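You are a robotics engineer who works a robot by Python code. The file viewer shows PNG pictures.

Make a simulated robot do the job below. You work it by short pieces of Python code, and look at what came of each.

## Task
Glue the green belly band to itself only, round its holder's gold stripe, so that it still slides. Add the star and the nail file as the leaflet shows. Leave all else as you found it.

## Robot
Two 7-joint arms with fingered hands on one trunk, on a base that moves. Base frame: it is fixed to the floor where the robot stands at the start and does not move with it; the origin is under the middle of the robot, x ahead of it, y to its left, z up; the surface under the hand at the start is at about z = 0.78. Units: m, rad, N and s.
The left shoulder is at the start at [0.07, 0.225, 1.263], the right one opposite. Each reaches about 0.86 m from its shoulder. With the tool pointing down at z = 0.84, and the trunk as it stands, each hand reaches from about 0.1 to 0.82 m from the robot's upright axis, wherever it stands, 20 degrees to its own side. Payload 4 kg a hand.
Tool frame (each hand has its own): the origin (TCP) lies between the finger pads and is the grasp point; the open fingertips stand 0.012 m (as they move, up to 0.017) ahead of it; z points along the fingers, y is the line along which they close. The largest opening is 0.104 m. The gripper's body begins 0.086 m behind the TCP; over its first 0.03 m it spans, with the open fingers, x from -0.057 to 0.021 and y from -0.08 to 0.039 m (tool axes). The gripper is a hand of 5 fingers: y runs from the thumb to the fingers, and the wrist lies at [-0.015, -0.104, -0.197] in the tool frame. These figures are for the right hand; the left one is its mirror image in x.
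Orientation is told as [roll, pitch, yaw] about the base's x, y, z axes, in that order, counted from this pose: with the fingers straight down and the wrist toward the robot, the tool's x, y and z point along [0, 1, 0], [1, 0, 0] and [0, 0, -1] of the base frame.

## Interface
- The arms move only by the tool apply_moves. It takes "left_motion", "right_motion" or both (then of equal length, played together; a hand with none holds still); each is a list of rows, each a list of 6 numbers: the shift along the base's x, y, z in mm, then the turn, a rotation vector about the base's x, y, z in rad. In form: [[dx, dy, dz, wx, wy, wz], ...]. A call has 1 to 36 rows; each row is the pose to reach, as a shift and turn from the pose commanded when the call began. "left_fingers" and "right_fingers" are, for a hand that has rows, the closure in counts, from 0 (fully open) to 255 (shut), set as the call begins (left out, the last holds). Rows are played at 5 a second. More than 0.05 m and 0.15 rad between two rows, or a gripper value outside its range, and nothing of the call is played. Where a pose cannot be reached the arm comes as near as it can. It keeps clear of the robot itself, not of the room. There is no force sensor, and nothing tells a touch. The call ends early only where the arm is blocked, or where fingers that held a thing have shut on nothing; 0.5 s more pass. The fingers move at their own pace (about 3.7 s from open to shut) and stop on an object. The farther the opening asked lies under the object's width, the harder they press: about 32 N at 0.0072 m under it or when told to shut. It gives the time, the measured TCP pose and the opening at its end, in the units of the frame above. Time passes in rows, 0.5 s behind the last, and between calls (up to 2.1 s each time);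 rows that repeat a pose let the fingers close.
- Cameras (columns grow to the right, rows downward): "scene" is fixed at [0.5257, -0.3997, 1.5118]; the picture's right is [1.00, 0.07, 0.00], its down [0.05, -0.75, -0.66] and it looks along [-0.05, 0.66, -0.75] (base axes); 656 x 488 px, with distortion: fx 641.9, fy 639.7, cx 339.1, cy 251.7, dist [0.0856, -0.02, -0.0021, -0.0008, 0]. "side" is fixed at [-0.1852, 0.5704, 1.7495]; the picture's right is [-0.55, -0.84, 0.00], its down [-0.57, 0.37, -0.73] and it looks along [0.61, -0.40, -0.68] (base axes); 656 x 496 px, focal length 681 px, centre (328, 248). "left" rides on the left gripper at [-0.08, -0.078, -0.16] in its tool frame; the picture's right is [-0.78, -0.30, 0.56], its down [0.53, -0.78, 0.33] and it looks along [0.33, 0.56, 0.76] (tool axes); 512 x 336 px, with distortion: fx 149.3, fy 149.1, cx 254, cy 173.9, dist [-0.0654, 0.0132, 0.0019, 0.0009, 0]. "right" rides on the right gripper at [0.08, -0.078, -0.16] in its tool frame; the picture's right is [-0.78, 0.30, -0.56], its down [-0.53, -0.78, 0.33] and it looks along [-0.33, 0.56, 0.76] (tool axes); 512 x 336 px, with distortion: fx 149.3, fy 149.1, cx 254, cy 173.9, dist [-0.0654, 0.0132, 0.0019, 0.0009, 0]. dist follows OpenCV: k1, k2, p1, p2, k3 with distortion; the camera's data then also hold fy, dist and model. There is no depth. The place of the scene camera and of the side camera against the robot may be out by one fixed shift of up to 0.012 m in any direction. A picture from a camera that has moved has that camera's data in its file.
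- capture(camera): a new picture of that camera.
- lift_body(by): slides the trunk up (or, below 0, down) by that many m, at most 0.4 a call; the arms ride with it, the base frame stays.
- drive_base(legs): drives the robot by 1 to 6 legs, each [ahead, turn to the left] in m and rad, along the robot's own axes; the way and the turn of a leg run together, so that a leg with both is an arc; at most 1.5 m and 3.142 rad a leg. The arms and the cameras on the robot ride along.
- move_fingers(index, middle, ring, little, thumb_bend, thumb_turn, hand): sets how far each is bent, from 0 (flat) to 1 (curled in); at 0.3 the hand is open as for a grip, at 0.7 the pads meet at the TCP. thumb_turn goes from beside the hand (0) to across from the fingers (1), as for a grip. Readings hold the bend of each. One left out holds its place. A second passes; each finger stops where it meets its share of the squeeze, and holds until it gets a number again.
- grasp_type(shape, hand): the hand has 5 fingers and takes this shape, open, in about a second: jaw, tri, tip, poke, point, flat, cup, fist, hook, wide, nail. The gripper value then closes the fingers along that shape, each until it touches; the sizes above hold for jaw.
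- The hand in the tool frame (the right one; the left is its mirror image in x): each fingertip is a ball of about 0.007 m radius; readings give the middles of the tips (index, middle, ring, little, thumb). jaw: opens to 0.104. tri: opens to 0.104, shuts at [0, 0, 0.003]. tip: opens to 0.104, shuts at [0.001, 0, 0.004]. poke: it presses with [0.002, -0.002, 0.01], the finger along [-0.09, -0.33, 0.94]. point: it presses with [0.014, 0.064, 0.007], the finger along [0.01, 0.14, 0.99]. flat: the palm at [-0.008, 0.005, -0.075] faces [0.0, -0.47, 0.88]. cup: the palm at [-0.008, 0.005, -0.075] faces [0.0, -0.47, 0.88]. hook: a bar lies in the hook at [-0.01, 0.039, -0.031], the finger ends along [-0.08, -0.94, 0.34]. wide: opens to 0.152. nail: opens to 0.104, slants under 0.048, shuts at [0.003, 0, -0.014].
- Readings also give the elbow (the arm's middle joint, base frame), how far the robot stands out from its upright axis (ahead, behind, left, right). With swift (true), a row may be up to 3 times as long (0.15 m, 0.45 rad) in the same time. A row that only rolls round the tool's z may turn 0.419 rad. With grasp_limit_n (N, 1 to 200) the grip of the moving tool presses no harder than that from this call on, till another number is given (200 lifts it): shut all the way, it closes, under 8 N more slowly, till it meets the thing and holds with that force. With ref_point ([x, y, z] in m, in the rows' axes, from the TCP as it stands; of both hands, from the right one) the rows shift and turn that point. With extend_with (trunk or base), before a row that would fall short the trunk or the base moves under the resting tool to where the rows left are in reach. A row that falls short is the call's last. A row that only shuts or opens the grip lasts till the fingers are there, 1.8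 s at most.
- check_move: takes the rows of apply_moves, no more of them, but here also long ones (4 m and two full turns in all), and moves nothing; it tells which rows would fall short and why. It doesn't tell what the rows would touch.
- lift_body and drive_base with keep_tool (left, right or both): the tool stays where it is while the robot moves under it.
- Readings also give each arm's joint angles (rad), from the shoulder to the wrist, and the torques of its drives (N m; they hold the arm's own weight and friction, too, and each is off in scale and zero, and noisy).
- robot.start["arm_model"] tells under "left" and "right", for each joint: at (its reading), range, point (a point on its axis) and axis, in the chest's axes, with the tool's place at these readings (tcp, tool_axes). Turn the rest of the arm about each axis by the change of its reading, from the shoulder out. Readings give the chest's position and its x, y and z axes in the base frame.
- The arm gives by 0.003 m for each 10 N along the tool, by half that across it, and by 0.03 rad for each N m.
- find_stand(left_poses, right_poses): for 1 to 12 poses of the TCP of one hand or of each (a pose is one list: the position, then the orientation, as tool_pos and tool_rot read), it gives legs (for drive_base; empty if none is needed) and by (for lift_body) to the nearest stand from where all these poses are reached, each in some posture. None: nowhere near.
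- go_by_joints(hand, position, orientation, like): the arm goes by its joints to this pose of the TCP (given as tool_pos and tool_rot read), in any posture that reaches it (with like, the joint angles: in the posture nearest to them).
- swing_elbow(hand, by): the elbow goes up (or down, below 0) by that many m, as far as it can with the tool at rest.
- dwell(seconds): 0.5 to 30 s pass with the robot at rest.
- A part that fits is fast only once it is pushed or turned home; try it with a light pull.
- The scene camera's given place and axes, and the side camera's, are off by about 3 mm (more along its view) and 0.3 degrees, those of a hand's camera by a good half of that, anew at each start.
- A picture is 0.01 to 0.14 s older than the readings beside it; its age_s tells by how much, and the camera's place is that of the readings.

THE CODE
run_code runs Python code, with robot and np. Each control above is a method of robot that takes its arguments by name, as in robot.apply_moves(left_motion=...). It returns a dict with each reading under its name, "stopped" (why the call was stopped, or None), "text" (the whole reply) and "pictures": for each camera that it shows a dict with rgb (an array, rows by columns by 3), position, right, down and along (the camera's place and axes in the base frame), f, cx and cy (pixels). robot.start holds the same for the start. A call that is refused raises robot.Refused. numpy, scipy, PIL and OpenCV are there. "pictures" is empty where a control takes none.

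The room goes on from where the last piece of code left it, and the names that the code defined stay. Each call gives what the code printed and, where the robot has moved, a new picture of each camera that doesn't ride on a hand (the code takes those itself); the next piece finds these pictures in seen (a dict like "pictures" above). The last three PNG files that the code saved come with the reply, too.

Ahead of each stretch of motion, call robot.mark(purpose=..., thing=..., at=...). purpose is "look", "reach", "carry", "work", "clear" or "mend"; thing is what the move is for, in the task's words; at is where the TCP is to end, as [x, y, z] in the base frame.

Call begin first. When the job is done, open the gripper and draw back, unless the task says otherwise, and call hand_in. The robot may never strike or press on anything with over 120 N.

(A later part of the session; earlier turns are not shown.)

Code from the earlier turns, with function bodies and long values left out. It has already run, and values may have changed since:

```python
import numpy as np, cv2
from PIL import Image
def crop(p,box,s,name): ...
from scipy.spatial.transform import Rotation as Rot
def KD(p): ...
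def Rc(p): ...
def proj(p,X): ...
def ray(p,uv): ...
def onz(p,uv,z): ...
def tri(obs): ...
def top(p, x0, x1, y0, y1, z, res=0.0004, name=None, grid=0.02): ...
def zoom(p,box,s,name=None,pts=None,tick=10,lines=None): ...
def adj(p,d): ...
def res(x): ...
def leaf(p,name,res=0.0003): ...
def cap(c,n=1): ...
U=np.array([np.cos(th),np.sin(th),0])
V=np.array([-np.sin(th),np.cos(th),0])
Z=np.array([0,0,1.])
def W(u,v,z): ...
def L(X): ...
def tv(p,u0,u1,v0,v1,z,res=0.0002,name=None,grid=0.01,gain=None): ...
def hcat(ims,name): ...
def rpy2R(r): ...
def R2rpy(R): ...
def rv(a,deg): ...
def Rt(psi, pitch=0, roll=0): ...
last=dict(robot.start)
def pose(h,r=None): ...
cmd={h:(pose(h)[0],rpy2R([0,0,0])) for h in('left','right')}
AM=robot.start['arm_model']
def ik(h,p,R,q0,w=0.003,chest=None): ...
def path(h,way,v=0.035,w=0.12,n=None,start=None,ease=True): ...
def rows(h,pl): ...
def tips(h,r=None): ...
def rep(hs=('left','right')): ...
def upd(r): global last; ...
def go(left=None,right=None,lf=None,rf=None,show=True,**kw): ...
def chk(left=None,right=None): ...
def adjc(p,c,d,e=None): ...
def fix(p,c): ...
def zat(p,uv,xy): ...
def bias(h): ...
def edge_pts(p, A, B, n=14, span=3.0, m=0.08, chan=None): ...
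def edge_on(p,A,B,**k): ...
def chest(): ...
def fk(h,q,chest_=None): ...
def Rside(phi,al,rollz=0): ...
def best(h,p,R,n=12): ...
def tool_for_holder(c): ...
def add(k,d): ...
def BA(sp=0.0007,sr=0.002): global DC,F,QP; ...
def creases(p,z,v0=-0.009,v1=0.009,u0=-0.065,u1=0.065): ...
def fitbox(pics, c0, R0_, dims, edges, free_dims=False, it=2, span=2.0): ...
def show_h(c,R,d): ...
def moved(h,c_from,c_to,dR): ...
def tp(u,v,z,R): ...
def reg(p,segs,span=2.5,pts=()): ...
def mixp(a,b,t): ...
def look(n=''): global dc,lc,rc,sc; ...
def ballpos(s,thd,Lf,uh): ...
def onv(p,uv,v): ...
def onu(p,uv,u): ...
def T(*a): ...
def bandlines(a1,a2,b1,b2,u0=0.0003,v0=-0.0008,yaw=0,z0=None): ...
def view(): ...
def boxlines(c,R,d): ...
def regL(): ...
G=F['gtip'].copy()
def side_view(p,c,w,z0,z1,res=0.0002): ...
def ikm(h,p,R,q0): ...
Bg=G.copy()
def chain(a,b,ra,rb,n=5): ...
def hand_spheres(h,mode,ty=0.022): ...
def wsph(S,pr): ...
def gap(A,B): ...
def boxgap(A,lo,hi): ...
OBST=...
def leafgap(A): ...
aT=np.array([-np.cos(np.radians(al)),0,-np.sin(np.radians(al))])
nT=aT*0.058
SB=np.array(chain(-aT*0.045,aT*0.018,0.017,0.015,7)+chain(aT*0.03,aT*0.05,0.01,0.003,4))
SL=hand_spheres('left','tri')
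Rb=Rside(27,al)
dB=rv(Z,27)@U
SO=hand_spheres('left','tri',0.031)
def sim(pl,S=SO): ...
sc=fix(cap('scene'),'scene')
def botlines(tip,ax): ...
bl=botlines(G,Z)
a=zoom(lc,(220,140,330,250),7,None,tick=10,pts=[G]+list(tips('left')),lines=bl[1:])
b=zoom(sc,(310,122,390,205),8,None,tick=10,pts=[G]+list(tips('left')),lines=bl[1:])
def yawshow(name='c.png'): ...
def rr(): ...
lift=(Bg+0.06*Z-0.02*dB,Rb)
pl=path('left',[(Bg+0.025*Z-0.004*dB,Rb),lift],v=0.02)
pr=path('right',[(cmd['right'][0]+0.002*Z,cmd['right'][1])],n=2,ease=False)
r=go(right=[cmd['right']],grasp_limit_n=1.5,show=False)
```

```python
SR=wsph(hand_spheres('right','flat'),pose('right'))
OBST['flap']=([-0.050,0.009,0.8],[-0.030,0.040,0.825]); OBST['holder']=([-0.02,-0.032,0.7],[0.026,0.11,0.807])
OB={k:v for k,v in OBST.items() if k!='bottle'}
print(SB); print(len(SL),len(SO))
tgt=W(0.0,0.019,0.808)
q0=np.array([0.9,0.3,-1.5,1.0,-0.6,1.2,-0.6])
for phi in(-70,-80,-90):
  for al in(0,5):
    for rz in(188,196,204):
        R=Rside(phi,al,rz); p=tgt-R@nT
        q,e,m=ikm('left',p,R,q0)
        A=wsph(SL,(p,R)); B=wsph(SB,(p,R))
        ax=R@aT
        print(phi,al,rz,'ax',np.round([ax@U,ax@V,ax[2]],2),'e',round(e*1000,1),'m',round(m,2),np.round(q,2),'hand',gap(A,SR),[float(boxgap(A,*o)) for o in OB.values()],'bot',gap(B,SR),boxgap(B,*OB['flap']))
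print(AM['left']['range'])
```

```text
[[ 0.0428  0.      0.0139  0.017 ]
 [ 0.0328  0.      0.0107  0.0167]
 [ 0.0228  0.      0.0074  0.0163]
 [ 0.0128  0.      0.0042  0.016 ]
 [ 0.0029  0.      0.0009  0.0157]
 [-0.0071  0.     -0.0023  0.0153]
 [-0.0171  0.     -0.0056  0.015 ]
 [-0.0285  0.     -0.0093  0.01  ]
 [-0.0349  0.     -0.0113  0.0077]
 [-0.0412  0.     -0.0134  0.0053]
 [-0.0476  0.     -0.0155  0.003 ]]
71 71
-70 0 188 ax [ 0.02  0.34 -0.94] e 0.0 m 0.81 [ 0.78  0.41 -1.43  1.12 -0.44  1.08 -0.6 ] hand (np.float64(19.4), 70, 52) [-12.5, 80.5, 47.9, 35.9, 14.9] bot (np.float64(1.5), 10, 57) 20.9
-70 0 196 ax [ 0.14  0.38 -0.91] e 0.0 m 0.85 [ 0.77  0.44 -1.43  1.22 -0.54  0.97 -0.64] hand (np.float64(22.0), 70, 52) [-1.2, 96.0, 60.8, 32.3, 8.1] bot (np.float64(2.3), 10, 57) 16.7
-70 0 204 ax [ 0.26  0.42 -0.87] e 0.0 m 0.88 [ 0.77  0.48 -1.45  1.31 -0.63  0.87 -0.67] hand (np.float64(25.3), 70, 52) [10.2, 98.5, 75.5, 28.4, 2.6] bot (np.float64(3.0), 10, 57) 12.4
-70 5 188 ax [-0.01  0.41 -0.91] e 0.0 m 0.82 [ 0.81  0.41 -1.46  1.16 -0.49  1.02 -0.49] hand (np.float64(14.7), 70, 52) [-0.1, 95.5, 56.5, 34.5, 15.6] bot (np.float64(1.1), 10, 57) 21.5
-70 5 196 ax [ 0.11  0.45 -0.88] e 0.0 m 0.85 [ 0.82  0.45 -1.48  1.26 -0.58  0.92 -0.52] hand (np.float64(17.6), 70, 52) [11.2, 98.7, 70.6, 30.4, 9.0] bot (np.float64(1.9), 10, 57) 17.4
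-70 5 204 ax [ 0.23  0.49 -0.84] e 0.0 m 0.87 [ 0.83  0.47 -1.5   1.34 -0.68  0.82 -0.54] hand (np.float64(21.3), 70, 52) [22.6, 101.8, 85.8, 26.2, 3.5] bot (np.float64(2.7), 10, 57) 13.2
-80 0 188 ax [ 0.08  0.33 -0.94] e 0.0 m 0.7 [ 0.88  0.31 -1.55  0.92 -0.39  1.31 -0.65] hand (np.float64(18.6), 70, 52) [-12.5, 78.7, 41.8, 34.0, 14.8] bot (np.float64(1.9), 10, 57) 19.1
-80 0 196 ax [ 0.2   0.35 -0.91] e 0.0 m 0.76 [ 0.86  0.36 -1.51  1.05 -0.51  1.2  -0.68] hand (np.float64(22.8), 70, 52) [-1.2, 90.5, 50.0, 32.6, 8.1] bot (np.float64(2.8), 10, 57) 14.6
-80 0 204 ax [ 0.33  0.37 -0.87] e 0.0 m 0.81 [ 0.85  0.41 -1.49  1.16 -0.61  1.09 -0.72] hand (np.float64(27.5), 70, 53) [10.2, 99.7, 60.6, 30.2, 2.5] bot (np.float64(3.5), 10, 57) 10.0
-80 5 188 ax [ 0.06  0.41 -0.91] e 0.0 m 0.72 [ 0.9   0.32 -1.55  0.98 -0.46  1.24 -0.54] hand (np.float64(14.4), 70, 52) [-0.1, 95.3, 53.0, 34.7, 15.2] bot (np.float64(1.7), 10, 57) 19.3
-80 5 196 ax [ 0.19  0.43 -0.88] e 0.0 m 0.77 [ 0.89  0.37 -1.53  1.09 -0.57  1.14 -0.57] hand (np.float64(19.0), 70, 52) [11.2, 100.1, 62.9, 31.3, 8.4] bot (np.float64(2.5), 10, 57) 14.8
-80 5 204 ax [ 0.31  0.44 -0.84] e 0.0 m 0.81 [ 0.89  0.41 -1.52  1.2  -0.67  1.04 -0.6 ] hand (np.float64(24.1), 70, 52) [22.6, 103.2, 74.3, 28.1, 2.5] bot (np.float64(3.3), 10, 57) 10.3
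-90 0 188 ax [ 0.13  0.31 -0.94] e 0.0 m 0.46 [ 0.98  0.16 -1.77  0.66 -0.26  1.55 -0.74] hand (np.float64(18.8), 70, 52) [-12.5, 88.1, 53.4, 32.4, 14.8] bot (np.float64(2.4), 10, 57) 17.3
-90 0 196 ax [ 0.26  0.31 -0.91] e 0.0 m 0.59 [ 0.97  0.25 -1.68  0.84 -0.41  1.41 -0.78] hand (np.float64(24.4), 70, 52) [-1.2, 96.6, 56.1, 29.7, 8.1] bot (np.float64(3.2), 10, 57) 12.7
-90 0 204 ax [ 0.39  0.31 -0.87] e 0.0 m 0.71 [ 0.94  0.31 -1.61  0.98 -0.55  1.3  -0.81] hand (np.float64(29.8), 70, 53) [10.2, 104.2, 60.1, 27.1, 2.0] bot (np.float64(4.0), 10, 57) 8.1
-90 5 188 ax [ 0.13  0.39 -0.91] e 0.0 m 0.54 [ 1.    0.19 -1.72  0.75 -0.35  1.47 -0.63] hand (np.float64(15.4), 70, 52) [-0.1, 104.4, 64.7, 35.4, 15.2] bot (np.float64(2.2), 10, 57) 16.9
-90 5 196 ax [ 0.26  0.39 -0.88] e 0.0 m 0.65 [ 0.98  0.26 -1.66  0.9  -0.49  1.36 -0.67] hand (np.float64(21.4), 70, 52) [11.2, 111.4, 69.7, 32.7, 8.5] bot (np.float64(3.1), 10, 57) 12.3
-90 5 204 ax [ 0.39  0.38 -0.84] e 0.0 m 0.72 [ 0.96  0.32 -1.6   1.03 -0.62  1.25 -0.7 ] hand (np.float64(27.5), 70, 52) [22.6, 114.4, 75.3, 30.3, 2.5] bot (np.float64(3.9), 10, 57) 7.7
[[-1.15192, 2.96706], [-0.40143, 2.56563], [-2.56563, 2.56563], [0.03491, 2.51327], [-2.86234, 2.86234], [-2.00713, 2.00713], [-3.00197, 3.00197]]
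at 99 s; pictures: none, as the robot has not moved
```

```python
Rd=Rside(-75,7,193)
def NP(u,v,z,R=None):
    R=Rd if R is None else R
    return W(u,v,z)-R@nT,R
qr=np.array(last['right_joint angles']); _,_,ptsR=fk('right',qr)
SRA=np.vstack([SR]+[np.r_[ptsR[3]+(ptsR[5]-ptsR[3])*s,0.05] for s in np.linspace(0,1,8)])
def sim2(pl,q=None):
    q=np.array(last['left_joint angles']) if q is None else q
    for p,R in pl:
        q,e=ik('left',p,R,q); A=wsph(SL,(p,R)); B=wsph(SB,(p,R)); AB=np.vstack([A,B])
        print(np.round(L(p+R@nT)*1000),'axz %.2f'%(R@aT)[2],np.round(q,2),round(e*1000,1),'R',float(gap(A,SRA)[0]),float(gap(B,SRA)[0]),[float(boxgap(AB,*o)) for o in OB.values()],leafgap(AB))
sim2([NP(0,0.019,0.808)],q0)
H1=NP(-0.04,0.12,0.875,Rside(-68,7,190))
qH,e,m=ikm('left',*H1,q0); print(qH,e,m)
qn=np.array(last['left_joint angles'])
way=[]
for s in np.linspace(0,1,7)[1:-1]:
    q=qn+(qH-qn)*s; q[5]-=0.35*np.sin(np.pi*s); p_,R_,_=fk('left',q); way.append((p_,R_))
pl=path('left',way+[H1],v=0.04,w=0.13); print(len(pl)); sim2(pl); chk(left=pl[:36])
```

```text
[  0.  19. 808.] axz -0.88 [ 0.87  0.4  -1.5   1.15 -0.57  1.05 -0.48] 0.0 R 14.9 1.8 [11.9, 98.1, 65.3, 5.1, 11.0] 166.5
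[ 0.8536  0.821  -1.4612  1.6342 -0.5058  0.9253 -0.3855] 1.0172258546021327e-07 0.8790448755469935
33
[117. 236. 956.] axz 1.00 [ 0.5   0.01 -0.92  1.19  2.24  1.92 -0.03] 0.0 R 73.8 221.1 [55.3, 62.6, 31.0, 78.9, 71.6] 126.4
[124. 229. 971.] axz 1.00 [ 0.52  0.03 -0.96  1.2   2.21  1.91 -0.04] 0.0 R 75.1 221.1 [71.0, 75.2, 42.4, 85.6, 74.0] 124.1
[135. 219. 996.] axz 0.98 [ 0.55  0.06 -1.01  1.21  2.16  1.87 -0.06] 0.0 R 77.9 223.8 [96.5, 97.6, 50.8, 91.4, 77.3] 120.8
[ 145.  208. 1018.] axz 0.96 [ 0.58  0.09 -1.06  1.22  2.11  1.83 -0.06] 0.0 R 81.7 228.3 [118.9, 120.5, 64.8, 92.7, 79.8] 118.5
[ 151.  198. 1038.] axz 0.93 [ 0.61  0.12 -1.11  1.24  2.06  1.79 -0.07] 0.0 R 87.1 235.0 [119.1, 143.0, 82.4, 92.9, 82.2] 117.6
[ 155.  190. 1056.] axz 0.89 [ 0.64  0.16 -1.15  1.25  2.01  1.74 -0.06] 0.0 R 93.6 242.8 [118.3, 163.9, 97.6, 92.1, 85.1] 118.4
[ 155.  182. 1072.] axz 0.84 [ 0.66  0.21 -1.2   1.27  1.95  1.7  -0.05] 0.0 R 102.3 250.9 [116.7, 178.3, 110.2, 90.5, 89.0] 121.6
[ 153.  170. 1087.] axz 0.78 [ 0.69  0.24 -1.25  1.29  1.89  1.67 -0.08] 0.0 R 109.0 248.2 [117.2, 192.6, 127.7, 91.0, 94.1] 128.6
[ 149.  153. 1102.] axz 0.71 [ 0.72  0.27 -1.3   1.31  1.83  1.64 -0.11] 0.0 R 115.3 237.0 [120.0, 197.3, 145.5, 93.8, 99.8] 138.1
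[ 143.  134. 1116.] axz 0.64 [ 0.76  0.3  -1.35  1.33  1.77  1.61 -0.14] 0.0 R 121.1 223.8 [123.3, 195.4, 155.6, 97.5, 105.3] 148.5
[ 135.  115. 1125.] axz 0.55 [ 0.79  0.32 -1.39  1.34  1.71  1.58 -0.16] 0.0 R 125.8 209.9 [125.5, 192.8, 156.9, 100.2, 110.2] 158.6
[ 127.   97. 1128.] axz 0.47 [ 0.82  0.34 -1.44  1.34  1.65  1.54 -0.17] 0.0 R 130.3 196.0 [124.9, 186.8, 150.0, 100.5, 114.1] 167.0
[ 119.   82. 1125.] axz 0.37 [ 0.85  0.35 -1.49  1.33  1.58  1.51 -0.18] 0.0 R 132.2 182.2 [120.7, 177.9, 140.9, 97.8, 115.9] 173.9
[ 108.   66. 1121.] axz 0.27 [ 0.88  0.37 -1.54  1.33  1.51  1.49 -0.22] 0.0 R 134.8 167.8 [118.2, 171.4, 134.1, 96.9, 118.4] 183.2
[  96.   52. 1116.] axz 0.17 [ 0.91  0.38 -1.58  1.34  1.45  1.47 -0.26] 0.0 R 139.8 154.3 [118.1, 166.8, 128.5, 98.8, 122.9] 194.3
[  84.   39. 1111.] axz 0.06 [ 0.94  0.41 -1.63  1.37  1.39  1.43 -0.3 ] 0.0 R 141.9 142.5 [120.6, 163.7, 123.7, 103.7, 129.8] 206.3
[  71.   29. 1105.] axz -0.04 [ 0.97  0.43 -1.67  1.39  1.33  1.39 -0.34] 0.0 R 132.9 133.0 [125.6, 161.9, 119.2, 111.6, 139.4] 218.2
[  61.   21. 1099.] axz -0.15 [ 1.01  0.46 -1.71  1.42  1.27  1.35 -0.38] 0.0 R 126.5 125.9 [131.7, 160.6, 114.8, 120.9, 142.2] 229.4
[  50.   15. 1087.] axz -0.26 [ 1.04  0.48 -1.75  1.43  1.2   1.32 -0.42] 0.0 R 119.5 118.0 [133.7, 157.9, 110.3, 125.9, 133.9] 239.8
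[  39.   10. 1073.] axz -0.37 [ 1.06  0.49 -1.79  1.44  1.13  1.29 -0.47] 0.0 R 112.6 110.5 [134.0, 154.5, 105.8, 129.6, 124.9] 249.0
[  28.    7. 1055.] axz -0.47 [ 1.09  0.51 -1.83  1.45  1.06  1.26 -0.52] 0.0 R 107.7 105.2 [134.1, 151.0, 101.2, 119.3, 117.5] 250.3
[  18.    8. 1038.] axz -0.56 [ 1.12  0.53 -1.87  1.47  1.    1.22 -0.56] 0.0 R 106.4 103.9 [132.0, 148.3, 96.9, 108.9, 114.5] 252.4
[  10.   13. 1022.] axz -0.65 [ 1.15  0.55 -1.91  1.49  0.93  1.18 -0.6 ] 0.0 R 109.4 107.0 [122.5, 145.9, 92.2, 101.7, 116.7] 253.8
[   2.   20. 1005.] axz -0.73 [ 1.18  0.57 -1.95  1.5   0.85  1.16 -0.64] 0.0 R 114.2 111.2 [112.2, 142.8, 87.2, 95.9, 120.9] 253.7
[ -5.  28. 987.] axz -0.80 [ 1.2   0.59 -1.99  1.51  0.77  1.13 -0.68] 0.0 R 116.9 115.0 [102.8, 141.3, 84.3, 93.6, 127.7] 255.1
[-12.  36. 969.] axz -0.85 [ 1.23  0.6  -2.03  1.53  0.7   1.1  -0.73] 0.0 R 118.7 117.7 [94.8, 141.6, 83.9, 95.1, 136.6] 258.1
[-20.  45. 952.] axz -0.89 [ 1.26  0.62 -2.06  1.55  0.63  1.05 -0.78] 0.0 R 122.5 121.7 [88.6, 143.9, 86.0, 100.0, 131.7] 262.8
[-26.  55. 935.] axz -0.92 [ 1.29  0.63 -2.1   1.57  0.56  1.01 -0.82] 0.0 R 127.8 120.8 [83.5, 133.7, 87.5, 107.1, 115.6] 266.0
[-31.  69. 919.] axz -0.93 [ 1.32  0.65 -2.15  1.58  0.48  0.98 -0.85] 0.0 R 128.0 120.7 [79.5, 120.0, 88.5, 116.6, 102.0] 261.6
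[-34.  86. 903.] axz -0.93 [ 1.35  0.66 -2.2   1.6   0.4   0.95 -0.89] 0.0 R 130.4 118.2 [76.8, 107.6, 87.5, 101.1, 92.8] 256.3
[-38. 105. 887.] axz -0.92 [ 1.39  0.68 -2.24  1.62  0.32  0.91 -0.93] 0.0 R 129.9 118.9 [75.2, 98.2, 77.0, 86.2, 89.8] 252.2
[-39. 116. 878.] axz -0.90 [ 1.41  0.69 -2.27  1.63  0.28  0.88 -0.95] 0.0 R 127.4 119.3 [74.8, 94.4, 72.5, 77.6, 90.7] 250.3
[-40. 120. 875.] axz -0.89 [ 1.41  0.69 -2.28  1.63  0.26  0.87 -0.96] 0.0 R 126.8 119.4 [74.7, 93.4, 71.4, 75.0, 90.7] 249.9
left hand would fall short: row 28 (row 28: the arm would meet the robot's body; short by 0.014 m and 4.276 rad; another posture of the arm reaches the last pose; with extend_with the robot looks for a place from which the rows are in reach)
left fingertips at the last pose, as now bent (base frame): [[0.372, 0.165, 0.915], [0.371, 0.161, 0.932], [0.342, 0.223, 0.96], [0.339, 0.225, 0.972], [0.4, 0.189, 0.931]]
at 99 s; pictures: scene, side
```

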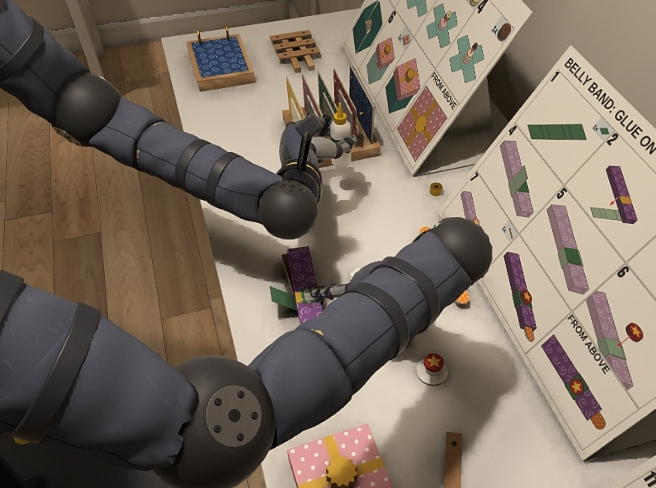

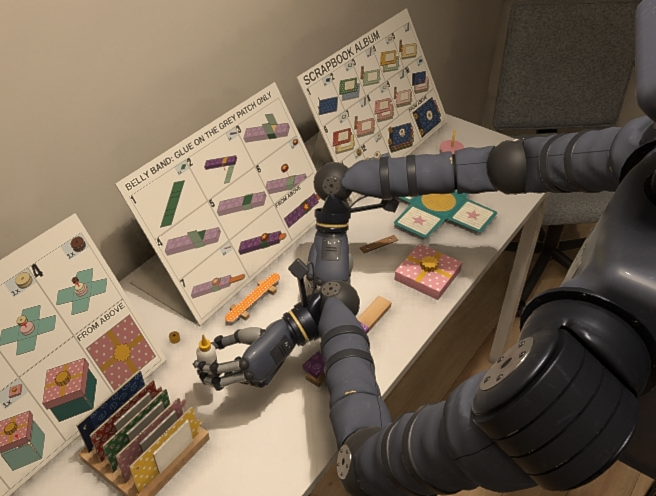

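```python
def rows(h,pl):
    p0,R0_=cmd[h]; out=[]; prev=np.zeros(3)
    for p,R in pl:
        w=Rot.from_matrix(R@R0_.T).as_rotvec(); n=np.linalg.norm(w)
        if n>1e-6:
            w2=w-w/n*2*np.pi
            if np.linalg.norm(w2-prev)<np.linalg.norm(w-prev): w=w2
        prev=w; out.append([float(x) for x in np.r_[(p-p0)*1000,w]])
    return out
def sidepar(R):
    z=R[:,2]; phi=np.degrees(np.arctan2(z@V,z@U)); al=-np.degrees(np.arcsin(z[2])); D=Rside(phi,al).T@R
    return np.round([phi,al,np.degrees(np.arctan2(D[1,0],D[0,0]))],1)
for p_,R_ in way: print(np.round(L(p_)*1000),sidepar(R_))
H1=NP(-0.035,0.085,0.865,Rside(-70,7,193))
way2=[(W(0.105,0.205,0.965),Rside(12,12,-22)),(W(0.07,0.165,1.005),Rside(-10,5,-62)),(W(0.02,0.13,1.00),Rside(-35,3,-105)),(W(-0.025,0.095,0.965),Rside(-56,4,-142))]
pl=path('left',way2+[H1],v=0.04,w=0.135); print(len(pl)); sim2(pl); chk(left=pl[:36])
```

```text
[ 179.  202. 1020.] [ 3.6 -8.5 18.5]
[ 166.  122. 1102.] [-22.7 -18.7  53.8]
[ 113.   53. 1108.] [-42.  -14.5  92.3]
[  55.   27. 1063.] [-52.2  -7.4 127.7]
[  3.  43. 999.] [-59.9  -1.2 160.4]
27
[113. 237. 956.] axz 1.00 [ 0.49  0.02 -0.91  1.23  2.25  1.93 -0.03] 0.0 R 78.8 218.1 [55.6, 64.8, 32.1, 83.0, 77.5] 129.7
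[109. 234. 973.] axz 1.00 [ 0.48  0.04 -0.91  1.33  2.26  1.93 -0.04] 0.0 R 96.0 209.2 [72.5, 83.2, 44.6, 98.8, 97.8] 137.7
[103. 229. 997.] axz 0.98 [ 0.46  0.06 -0.9   1.48  2.28  1.91 -0.03] 0.0 R 125.8 197.1 [98.6, 112.6, 65.2, 121.6, 129.4] 150.7
[  96.  225. 1014.] axz 0.94 [ 0.43  0.08 -0.88  1.6   2.29  1.88 -0.01] 0.0 R 149.2 186.8 [119.4, 137.6, 81.8, 135.5, 151.1] 161.7
[  91.  223. 1024.] axz 0.90 [ 0.41  0.09 -0.86  1.71  2.34  1.85  0.01] 0.0 R 161.8 177.1 [133.4, 153.5, 93.5, 140.9, 165.9] 171.0
[  87.  221. 1031.] axz 0.84 [ 0.38  0.1  -0.83  1.81  2.4   1.81  0.03] 0.0 R 177.6 169.1 [146.3, 165.9, 104.5, 145.4, 175.6] 181.8
[  81.  220. 1035.] axz 0.77 [ 0.35  0.11 -0.79  1.9   2.46  1.77  0.05] 0.0 R 178.0 163.2 [157.7, 174.6, 114.8, 148.2, 179.8] 193.3
[  75.  219. 1038.] axz 0.69 [ 0.31  0.12 -0.76  1.99  2.53  1.72  0.07] 0.0 R 178.8 159.0 [165.7, 182.3, 123.7, 150.8, 179.2] 205.1
[  69.  218. 1037.] axz 0.59 [ 0.27  0.13 -0.72  2.06  2.61  1.66  0.1 ] 0.0 R 174.9 155.8 [171.1, 188.7, 129.7, 152.6, 177.1] 216.4
[  64.  216. 1033.] axz 0.49 [ 0.22  0.15 -0.69  2.13  2.69  1.59  0.14] 0.0 R 170.2 152.8 [173.0, 192.7, 134.6, 152.9, 172.7] 226.7
[  61.  213. 1028.] axz 0.39 [ 0.19  0.16 -0.64  2.18  2.82  1.55  0.14] 0.0 R 167.5 150.1 [175.4, 195.3, 140.1, 154.5, 169.8] 237.3
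[  57.  210. 1021.] axz 0.29 [ 0.01 -0.12 -0.39  2.23  2.84  1.45 -0.21] 0.2 R 167.0 149.2 [174.7, 198.6, 146.3, 157.1, 168.4] 248.4
[  53.  206. 1014.] axz 0.18 [-0.07 -0.38 -0.24  2.25  2.84  1.42 -0.46] 9.9 R 168.3 150.0 [174.1, 202.6, 153.2, 154.9, 167.2] 254.9
[  49.  201. 1007.] axz 0.07 [-0.08 -0.38 -0.28  2.27  2.84  1.47 -0.4 ] 29.0 R 170.9 152.1 [173.7, 207.3, 160.9, 152.3, 166.4] 261.2
[ 44. 196. 999.] axz -0.05 [-0.09 -0.38 -0.32  2.29  2.84  1.51 -0.33] 48.5 R 170.1 155.2 [172.0, 212.9, 166.5, 150.3, 165.5] 267.9
[ 38. 189. 991.] axz -0.16 [-0.12 -0.38 -0.36  2.31  2.84  1.52 -0.27] 68.1 R 167.9 157.2 [169.9, 219.4, 167.2, 148.3, 159.3] 274.7
[ 33. 181. 984.] axz -0.27 [-0.14 -0.38 -0.4   2.33  2.84  1.55 -0.2 ] 86.2 R 166.7 159.3 [168.4, 223.0, 169.4, 145.0, 154.4] 282.1
[ 25. 173. 974.] axz -0.37 [-0.15 -0.38 -0.43  2.34  2.84  1.61 -0.15] 102.7 R 166.1 161.7 [166.1, 221.9, 172.1, 141.5, 150.4] 285.1
[ 16. 165. 963.] axz -0.46 [-0.18 -0.38 -0.46  2.36  2.84  1.64 -0.1 ] 119.9 R 163.6 164.3 [162.2, 220.8, 168.1, 137.3, 143.9] 287.7
[  7. 156. 951.] axz -0.55 [-0.21 -0.38 -0.5   2.37  2.84  1.65 -0.05] 137.5 R 159.6 165.2 [157.2, 207.7, 149.9, 133.3, 135.8] 289.9
[ -1. 145. 938.] axz -0.64 [-0.25 -0.38 -0.53  2.37  2.84  1.65  0.  ] 155.7 R 151.6 160.9 [151.4, 185.7, 130.1, 129.6, 127.0] 290.8
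[ -8. 133. 924.] axz -0.72 [-0.28 -0.38 -0.57  2.37  2.84  1.64  0.06] 174.5 R 143.0 149.5 [145.4, 161.9, 109.3, 121.3, 118.0] 290.1
[-14. 121. 911.] axz -0.77 [-0.3  -0.38 -0.59  2.35  2.84  1.65  0.12] 189.6 R 133.6 136.0 [133.4, 142.6, 93.2, 107.4, 108.9] 280.6
[-21. 108. 896.] axz -0.82 [-0.32 -0.38 -0.61  2.32  2.84  1.64  0.17] 205.0 R 123.0 120.8 [115.3, 122.8, 79.7, 92.3, 96.7] 265.3
[-29.  95. 879.] axz -0.86 [-0.34 -0.38 -0.63  2.29  2.84  1.63  0.23] 221.1 R 112.0 103.8 [90.3, 104.1, 72.1, 76.4, 76.6] 249.6
[-33.  88. 868.] axz -0.88 [-0.35 -0.38 -0.63  2.27  2.84  1.62  0.26] 231.1 R 105.5 93.8 [74.3, 94.6, 72.1, 66.9, 63.9] 240.3
[-35.  85. 865.] axz -0.88 [-0.36 -0.38 -0.64  2.26  2.84  1.61  0.27] 234.4 R 103.4 90.6 [68.9, 92.0, 72.9, 63.9, 59.6] 237.2
left hand would fall short: row 13, 14, 15, 16, 17, 18, 19, 20, 21, 22, 23, 24, 25, 26, 27 (row 13: the arm would meet the robot's body; short by 0.008 m and 0.122 rad; another posture of the arm reaches the last pose; with extend_with the robot looks for a place from which the rows are in reach)
left fingertips at the last pose, as now bent (base frame): [[0.386, 0.133, 0.904], [0.384, 0.128, 0.92], [0.357, 0.191, 0.949], [0.353, 0.192, 0.962], [0.414, 0.156, 0.921]]
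at 99 s; pictures: scene, side
```

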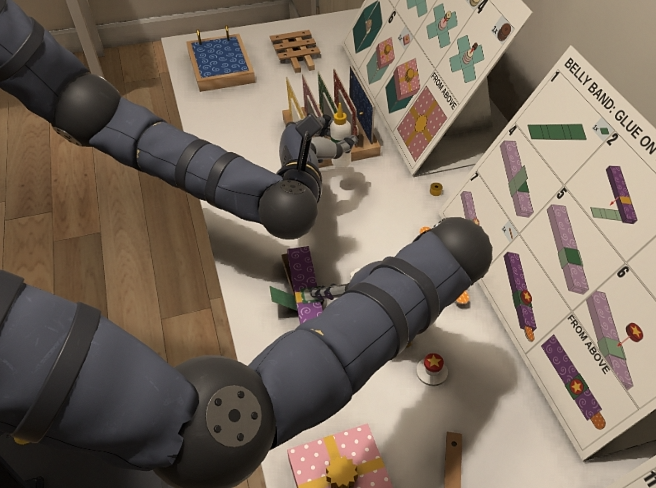

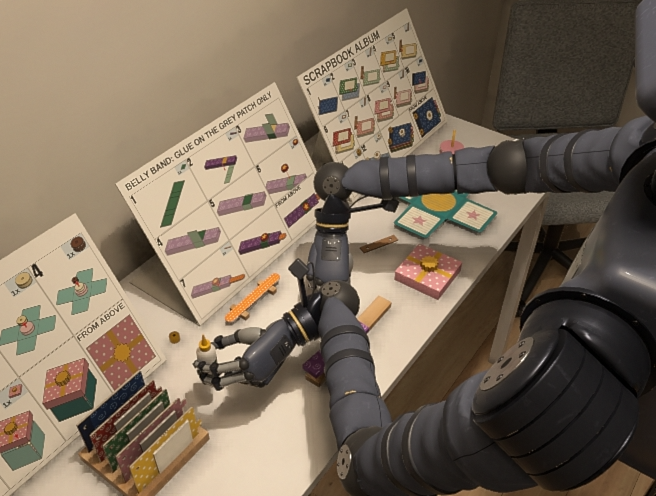

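```python
way2=[(W(0.115,0.20,0.965),Rside(7,6,20)),(W(0.09,0.15,1.015),Rside(-17,1,58)),(W(0.04,0.11,1.02),Rside(-38,1,102)),(W(-0.015,0.08,0.985),Rside(-55,4,145))]
pl=path('left',way2+[H1],v=0.04,w=0.135); print(len(pl)); sim2(pl); chk(left=pl[:36])
chk(left=way2+[H1,NP(0,0.019,0.825),NP(0,0.019,0.806)])
```

```text
33
[114. 236. 955.] axz 1.00 [ 0.49  0.02 -0.93  1.21  2.24  1.93 -0.04] 0.0 R 74.9 220.3 [53.9, 62.0, 31.0, 78.1, 70.3] 128.6
[115. 227. 966.] axz 1.00 [ 0.49  0.04 -0.97  1.25  2.21  1.92 -0.08] 0.0 R 79.8 217.7 [65.4, 72.0, 40.6, 82.4, 69.9] 132.7
[114. 214. 983.] axz 0.99 [ 0.5   0.09 -1.04  1.31  2.16  1.91 -0.14] 0.0 R 88.5 214.4 [84.0, 89.2, 50.3, 87.5, 70.4] 139.5
[112. 200. 999.] axz 0.97 [ 0.5   0.14 -1.11  1.37  2.11  1.88 -0.2 ] 0.0 R 96.8 211.3 [101.2, 105.9, 59.5, 89.4, 71.0] 146.1
[ 109.  188. 1012.] axz 0.94 [ 0.51  0.2  -1.17  1.43  2.07  1.85 -0.24] 0.0 R 105.5 208.8 [110.4, 121.4, 70.3, 91.4, 72.6] 152.7
[ 103.  176. 1021.] axz 0.91 [ 0.52  0.25 -1.23  1.48  2.02  1.81 -0.29] 0.0 R 113.2 206.5 [106.7, 135.0, 80.9, 92.5, 74.9] 159.5
[  97.  163. 1029.] axz 0.86 [ 0.54  0.3  -1.29  1.52  1.97  1.78 -0.34] 0.0 R 119.9 204.6 [102.4, 148.5, 92.1, 92.9, 77.8] 167.0
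[  90.  151. 1036.] axz 0.80 [ 0.56  0.34 -1.34  1.56  1.92  1.75 -0.39] 0.0 R 128.6 202.7 [99.5, 162.2, 104.2, 94.6, 84.0] 174.6
[  83.  139. 1042.] axz 0.74 [ 0.58  0.39 -1.4   1.59  1.87  1.7  -0.44] 0.0 R 138.6 200.6 [97.6, 175.7, 116.5, 97.4, 92.6] 182.0
[  75.  129. 1045.] axz 0.66 [ 0.61  0.44 -1.45  1.63  1.82  1.65 -0.48] 0.0 R 149.5 198.0 [96.5, 188.2, 128.5, 101.4, 102.9] 188.9
[  67.  119. 1046.] axz 0.58 [ 0.64  0.49 -1.49  1.66  1.77  1.6  -0.51] 0.0 R 160.8 194.3 [95.6, 194.0, 139.4, 106.5, 114.2] 194.9
[  59.  110. 1044.] axz 0.50 [ 0.67  0.54 -1.54  1.68  1.72  1.53 -0.54] 0.0 R 171.5 189.3 [93.9, 194.3, 146.3, 111.4, 125.5] 199.6
[  50.  102. 1040.] axz 0.40 [ 0.69  0.56 -1.59  1.67  1.65  1.5  -0.55] 0.0 R 172.6 182.9 [87.5, 189.5, 146.6, 111.8, 132.3] 204.8
[  40.   95. 1034.] axz 0.29 [ 0.72  0.59 -1.63  1.66  1.58  1.46 -0.56] 0.0 R 171.4 177.7 [83.6, 184.8, 146.3, 115.6, 141.1] 211.3
[  29.   89. 1029.] axz 0.18 [ 0.76  0.63 -1.68  1.67  1.5   1.42 -0.58] 0.0 R 169.2 173.7 [82.2, 176.5, 145.2, 122.2, 138.4] 219.0
[  18.   85. 1023.] axz 0.07 [ 0.79  0.66 -1.72  1.67  1.43  1.37 -0.59] 0.0 R 167.7 170.6 [83.3, 169.8, 143.0, 131.0, 138.9] 227.3
[   7.   82. 1018.] axz -0.03 [ 0.83  0.69 -1.76  1.68  1.36  1.32 -0.61] 0.0 R 166.7 168.4 [87.0, 164.8, 141.2, 141.3, 142.1] 236.0
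[  -3.   80. 1012.] axz -0.14 [ 0.88  0.72 -1.8   1.7   1.28  1.26 -0.62] 0.0 R 166.1 166.8 [93.0, 161.7, 138.6, 143.1, 147.4] 244.8
[ -12.   78. 1005.] axz -0.25 [ 0.92  0.74 -1.84  1.7   1.2   1.22 -0.63] 0.0 R 165.4 165.4 [98.2, 158.2, 132.1, 141.6, 151.5] 253.7
[-21.  76. 996.] axz -0.36 [ 0.96  0.75 -1.87  1.69  1.11  1.19 -0.64] 0.0 R 163.6 164.3 [100.4, 153.5, 125.5, 138.1, 153.8] 262.9
[-30.  76. 986.] axz -0.46 [ 1.    0.76 -1.91  1.68  1.03  1.17 -0.65] 0.0 R 161.2 163.1 [100.4, 150.0, 119.9, 135.7, 157.3] 271.9
[-39.  76. 974.] axz -0.55 [ 1.04  0.76 -1.95  1.67  0.94  1.14 -0.67] 0.0 R 158.4 159.2 [92.1, 147.6, 115.2, 134.3, 155.0] 280.4
[-46.  77. 962.] axz -0.63 [ 1.08  0.76 -1.98  1.67  0.86  1.11 -0.68] 0.0 R 155.4 154.6 [85.4, 146.2, 111.0, 133.8, 144.0] 288.1
[-51.  78. 950.] axz -0.71 [ 1.13  0.76 -2.02  1.66  0.77  1.07 -0.7 ] 0.0 R 151.6 149.9 [81.0, 146.0, 107.3, 134.1, 133.4] 294.5
[-53.  79. 939.] axz -0.77 [ 1.17  0.75 -2.05  1.66  0.7   1.03 -0.71] 0.0 R 147.4 145.2 [78.3, 146.2, 103.5, 134.0, 123.7] 292.6
[-53.  80. 928.] axz -0.83 [ 1.2   0.73 -2.08  1.64  0.62  1.02 -0.74] 0.0 R 142.8 140.0 [72.9, 143.5, 97.9, 127.9, 113.6] 286.8
[-52.  81. 917.] axz -0.87 [ 1.23  0.72 -2.1   1.62  0.54  1.   -0.77] 0.0 R 137.9 132.6 [69.0, 140.8, 93.7, 117.3, 103.5] 281.9
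[-50.  82. 906.] axz -0.90 [ 1.26  0.69 -2.13  1.61  0.47  0.97 -0.81] 0.0 R 132.3 123.8 [66.5, 127.7, 90.8, 106.4, 93.6] 278.0
[-47.  83. 895.] axz -0.92 [ 1.29  0.67 -2.15  1.6   0.4   0.94 -0.85] 0.0 R 126.5 115.1 [65.4, 115.8, 89.4, 95.3, 83.9] 266.4
[-44.  83. 884.] axz -0.92 [ 1.32  0.65 -2.18  1.6   0.34  0.9  -0.88] 0.0 R 120.5 106.3 [65.6, 105.5, 89.2, 84.2, 74.6] 255.2
[-39.  84. 873.] axz -0.91 [ 1.35  0.63 -2.21  1.59  0.27  0.85 -0.92] 0.0 R 112.1 97.7 [67.0, 97.1, 81.2, 72.9, 66.0] 244.9
[-36.  85. 867.] axz -0.89 [ 1.36  0.61 -2.22  1.59  0.23  0.82 -0.94] 0.0 R 105.6 92.4 [68.4, 93.1, 74.9, 66.1, 61.1] 239.1
[-35.  85. 865.] axz -0.88 [ 1.37  0.6  -2.23  1.59  0.22  0.81 -0.95] 0.0 R 103.4 90.6 [68.9, 92.0, 72.9, 63.9, 59.6] 237.2
every row is in reach
left fingertips at the last pose, as now bent (base frame): [[0.386, 0.133, 0.904], [0.384, 0.128, 0.92], [0.357, 0.191, 0.949], [0.353, 0.192, 0.962], [0.414, 0.156, 0.921]]
every row is in reach
left fingertips at the last pose, as now bent (base frame): [[0.439, 0.084, 0.845], [0.436, 0.08, 0.861], [0.415, 0.145, 0.89], [0.412, 0.146, 0.903], [0.469, 0.104, 0.862]]
at 99 s; pictures: scene, side
```

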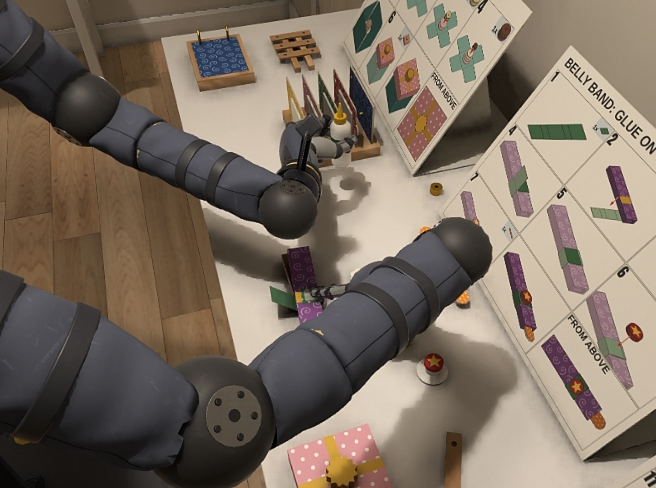

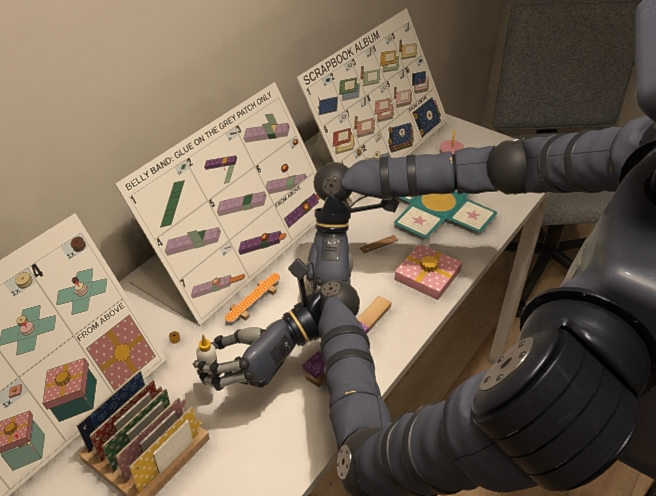

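```python
H1=NP(-0.032,0.062,0.858,Rside(-72,7,193))
pl=path('left',way2+[H1],v=0.04,w=0.135); print(len(pl))
robot.mark(purpose='carry',thing='glue bottle',at=[float(x) for x in NP(0,0.019,0.81)[0]])
go(left=pl); rr()
look()
noz=lambda: pose('left')[0]+pose('left')[1]@nT
print(L(noz())*1000)
Image.fromarray(lc['rgb']).resize((1280,840),Image.BICUBIC).save('a.png')
zoom(rc,(210,30,370,170),7,'b.png',tick=20,pts=[noz()])
zoom(sc,(220,190,380,340),7,'c.png',tick=20,pts=[noz()])
```

```text
33
t 106.2 stopped None chest [0.0007, 0.0008, 1.2649]
left uvz [-36.1  34.  908.8] err mm [ 0.2 -1.  -0.4] rot err [-0.001 -0.001  0.003] w 0.0238 tri [0.62, 0.6, 1.0, 1.0, 0.61, 1.0]
  q [1.258, 0.574, -2.073, 1.531, 0.042, 0.81, -0.812] tau [14.43, 1.15, 5.61, 1.99, 0.64, 0.74, -0.01] elbow [0.1738, 0.4853, 1.1643]
  tips [[-0.0091, 0.0183, 0.0044], [0.0094, 0.0192, 0.0035], [0.0249, -0.0052, -0.064], [0.0374, -0.0061, -0.0697], [0.0004, -0.0191, 0.0032]]
106.2 ball [  8.3  17.7 812.2] [0.0125, 0.0992, -0.027] tcp [ 71.8 -63.  798.8] [12.56, 1.06, 5.97, 2.58, 0.49, -0.17, -0.14]
[-31.84    60.8945 857.598 ]
at 106 s; pictures: scene, side, a.png, b.png, c.png
```

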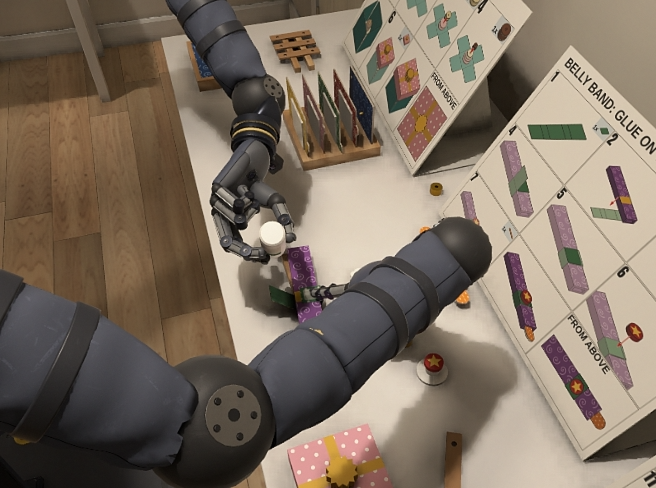

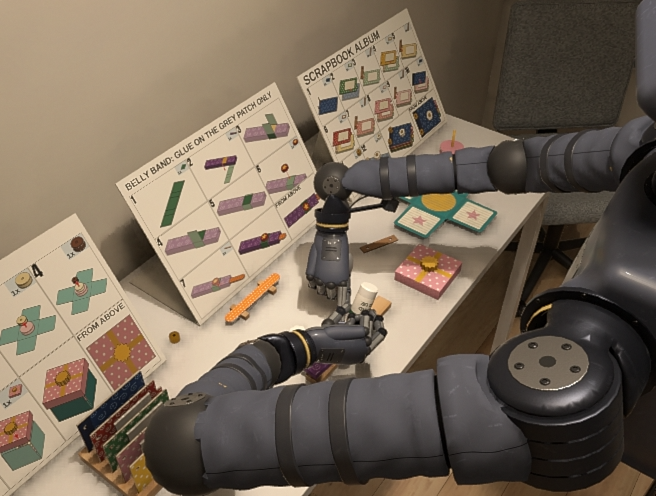

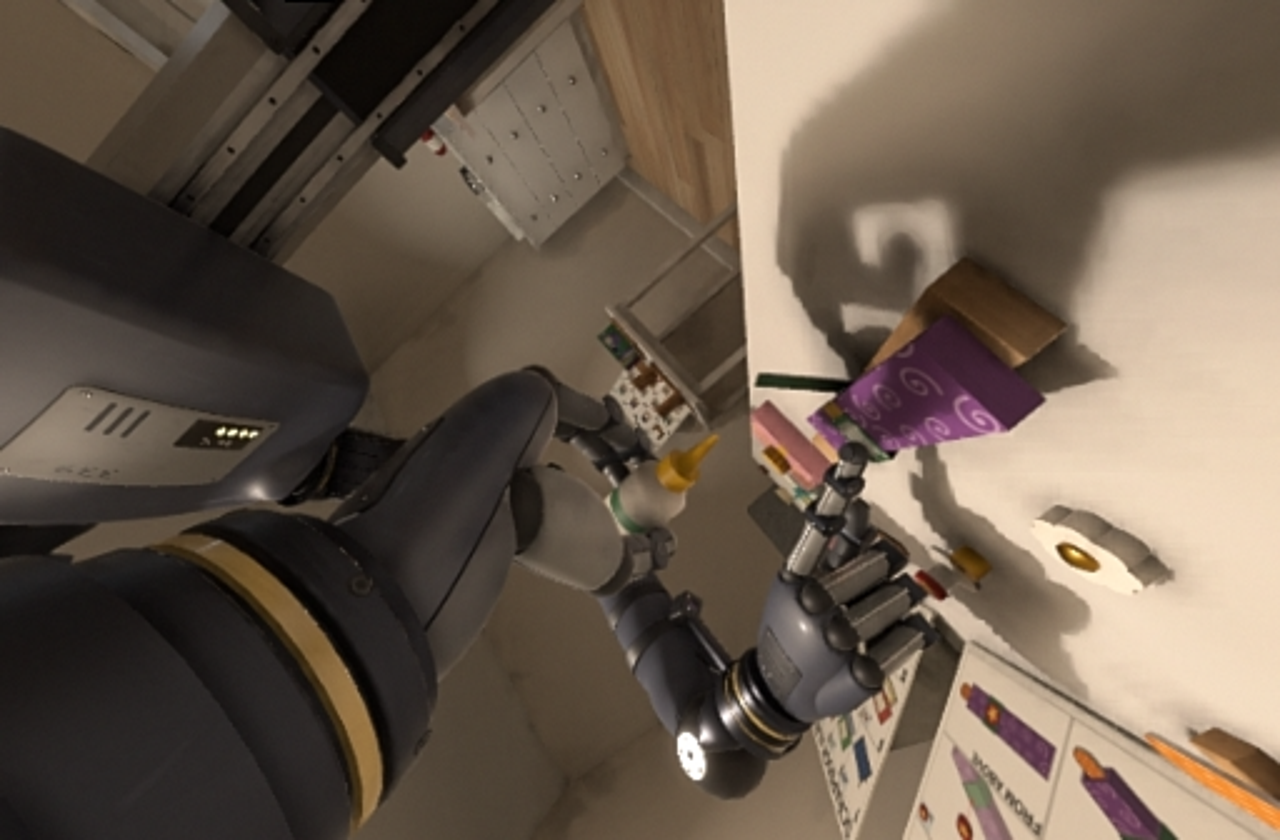

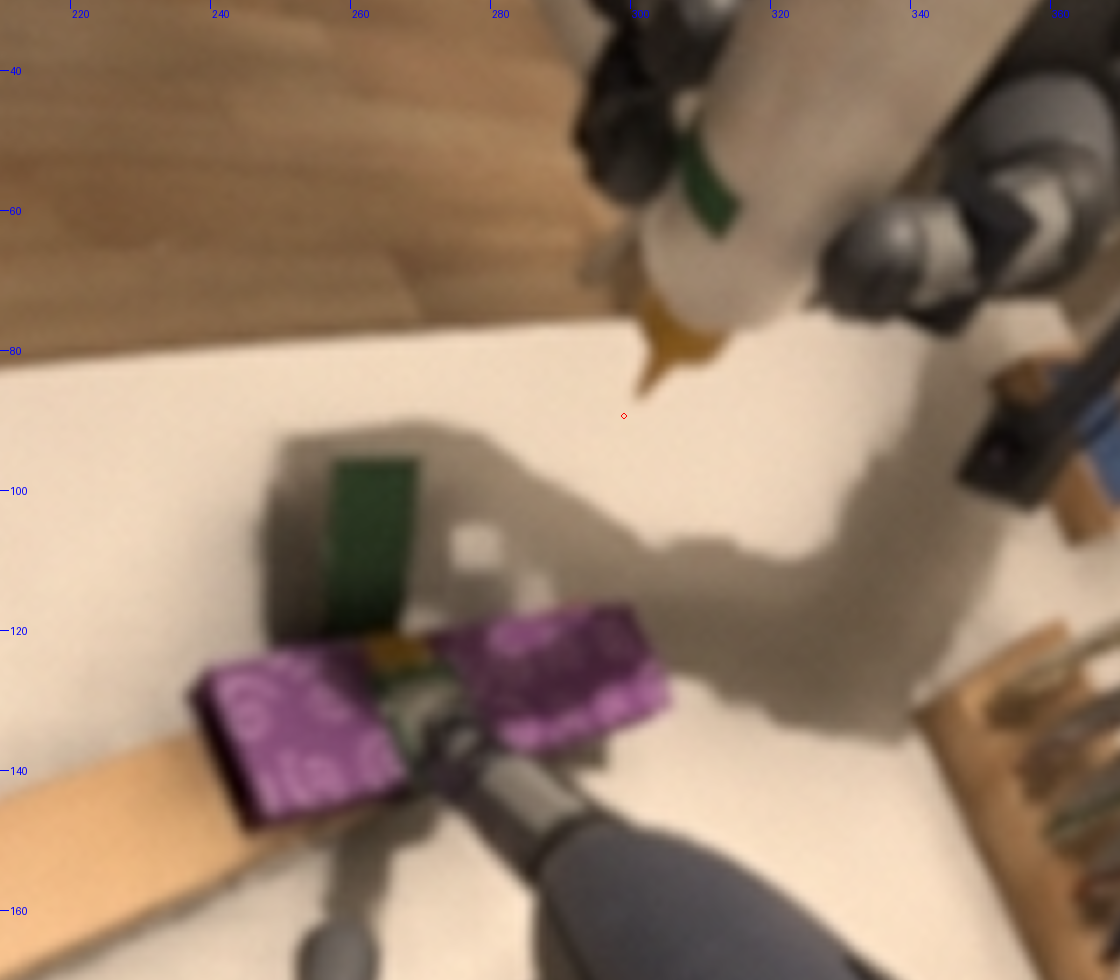

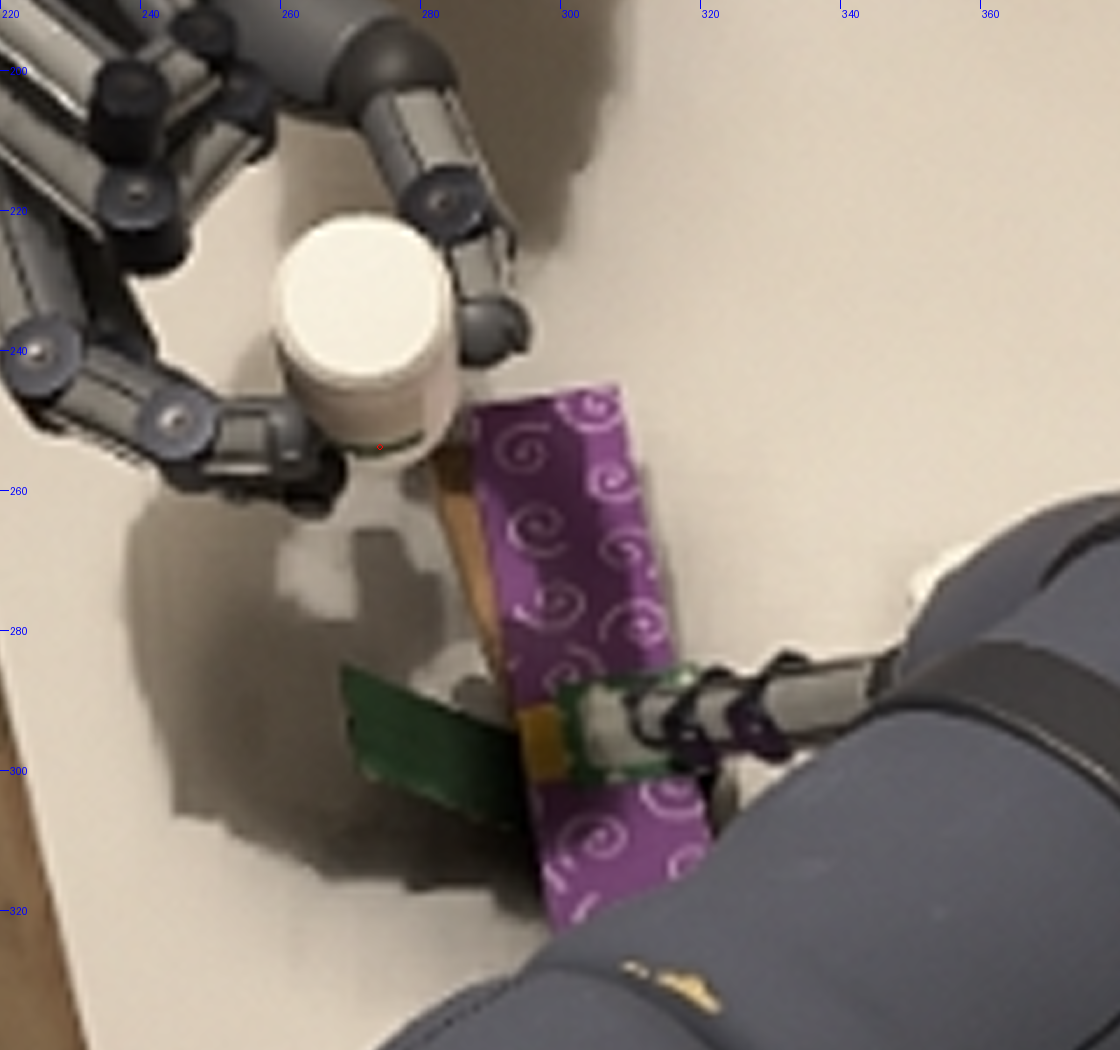

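```python
def hb(u,v,yaw,z0=0.7937,z1=0.8053):
    a=rv(Z,yaw)@U; b=rv(Z,yaw)@V; c=W(u,v,0)
    P=[c+s*0.016*a+t*0.07*b for s,t in((-1,-1),(1,-1),(1,1),(-1,1),(-1,-1))]
    return [[p+z1*Z for p in P],[p+z0*Z for p in P]]
def rect(u,v,yaw,du,dv,z):
    a=rv(Z,yaw)@U; b=rv(Z,yaw)@V; c=W(u,v,z)
    return [[c+s*du*a+t*dv*b for s,t in((-1,-1),(1,-1),(1,1),(-1,1),(-1,-1))]]
ln=hb(0.0015,0.038,-7)+rect(0.0055,0.0185,-7,0.0105,0.009,0.807)
zoom(lc,(275,95,435,205),8,'a.png',tick=10,pts=[noz(),tips('right')[0]],lines=ln)
zoom(rc,(230,70,320,160),10,'b.png',tick=10,pts=[noz(),tips('right')[0]],lines=ln)
yawshow()
```

```text
at 106 s; pictures: a.png, b.png, c.png
```

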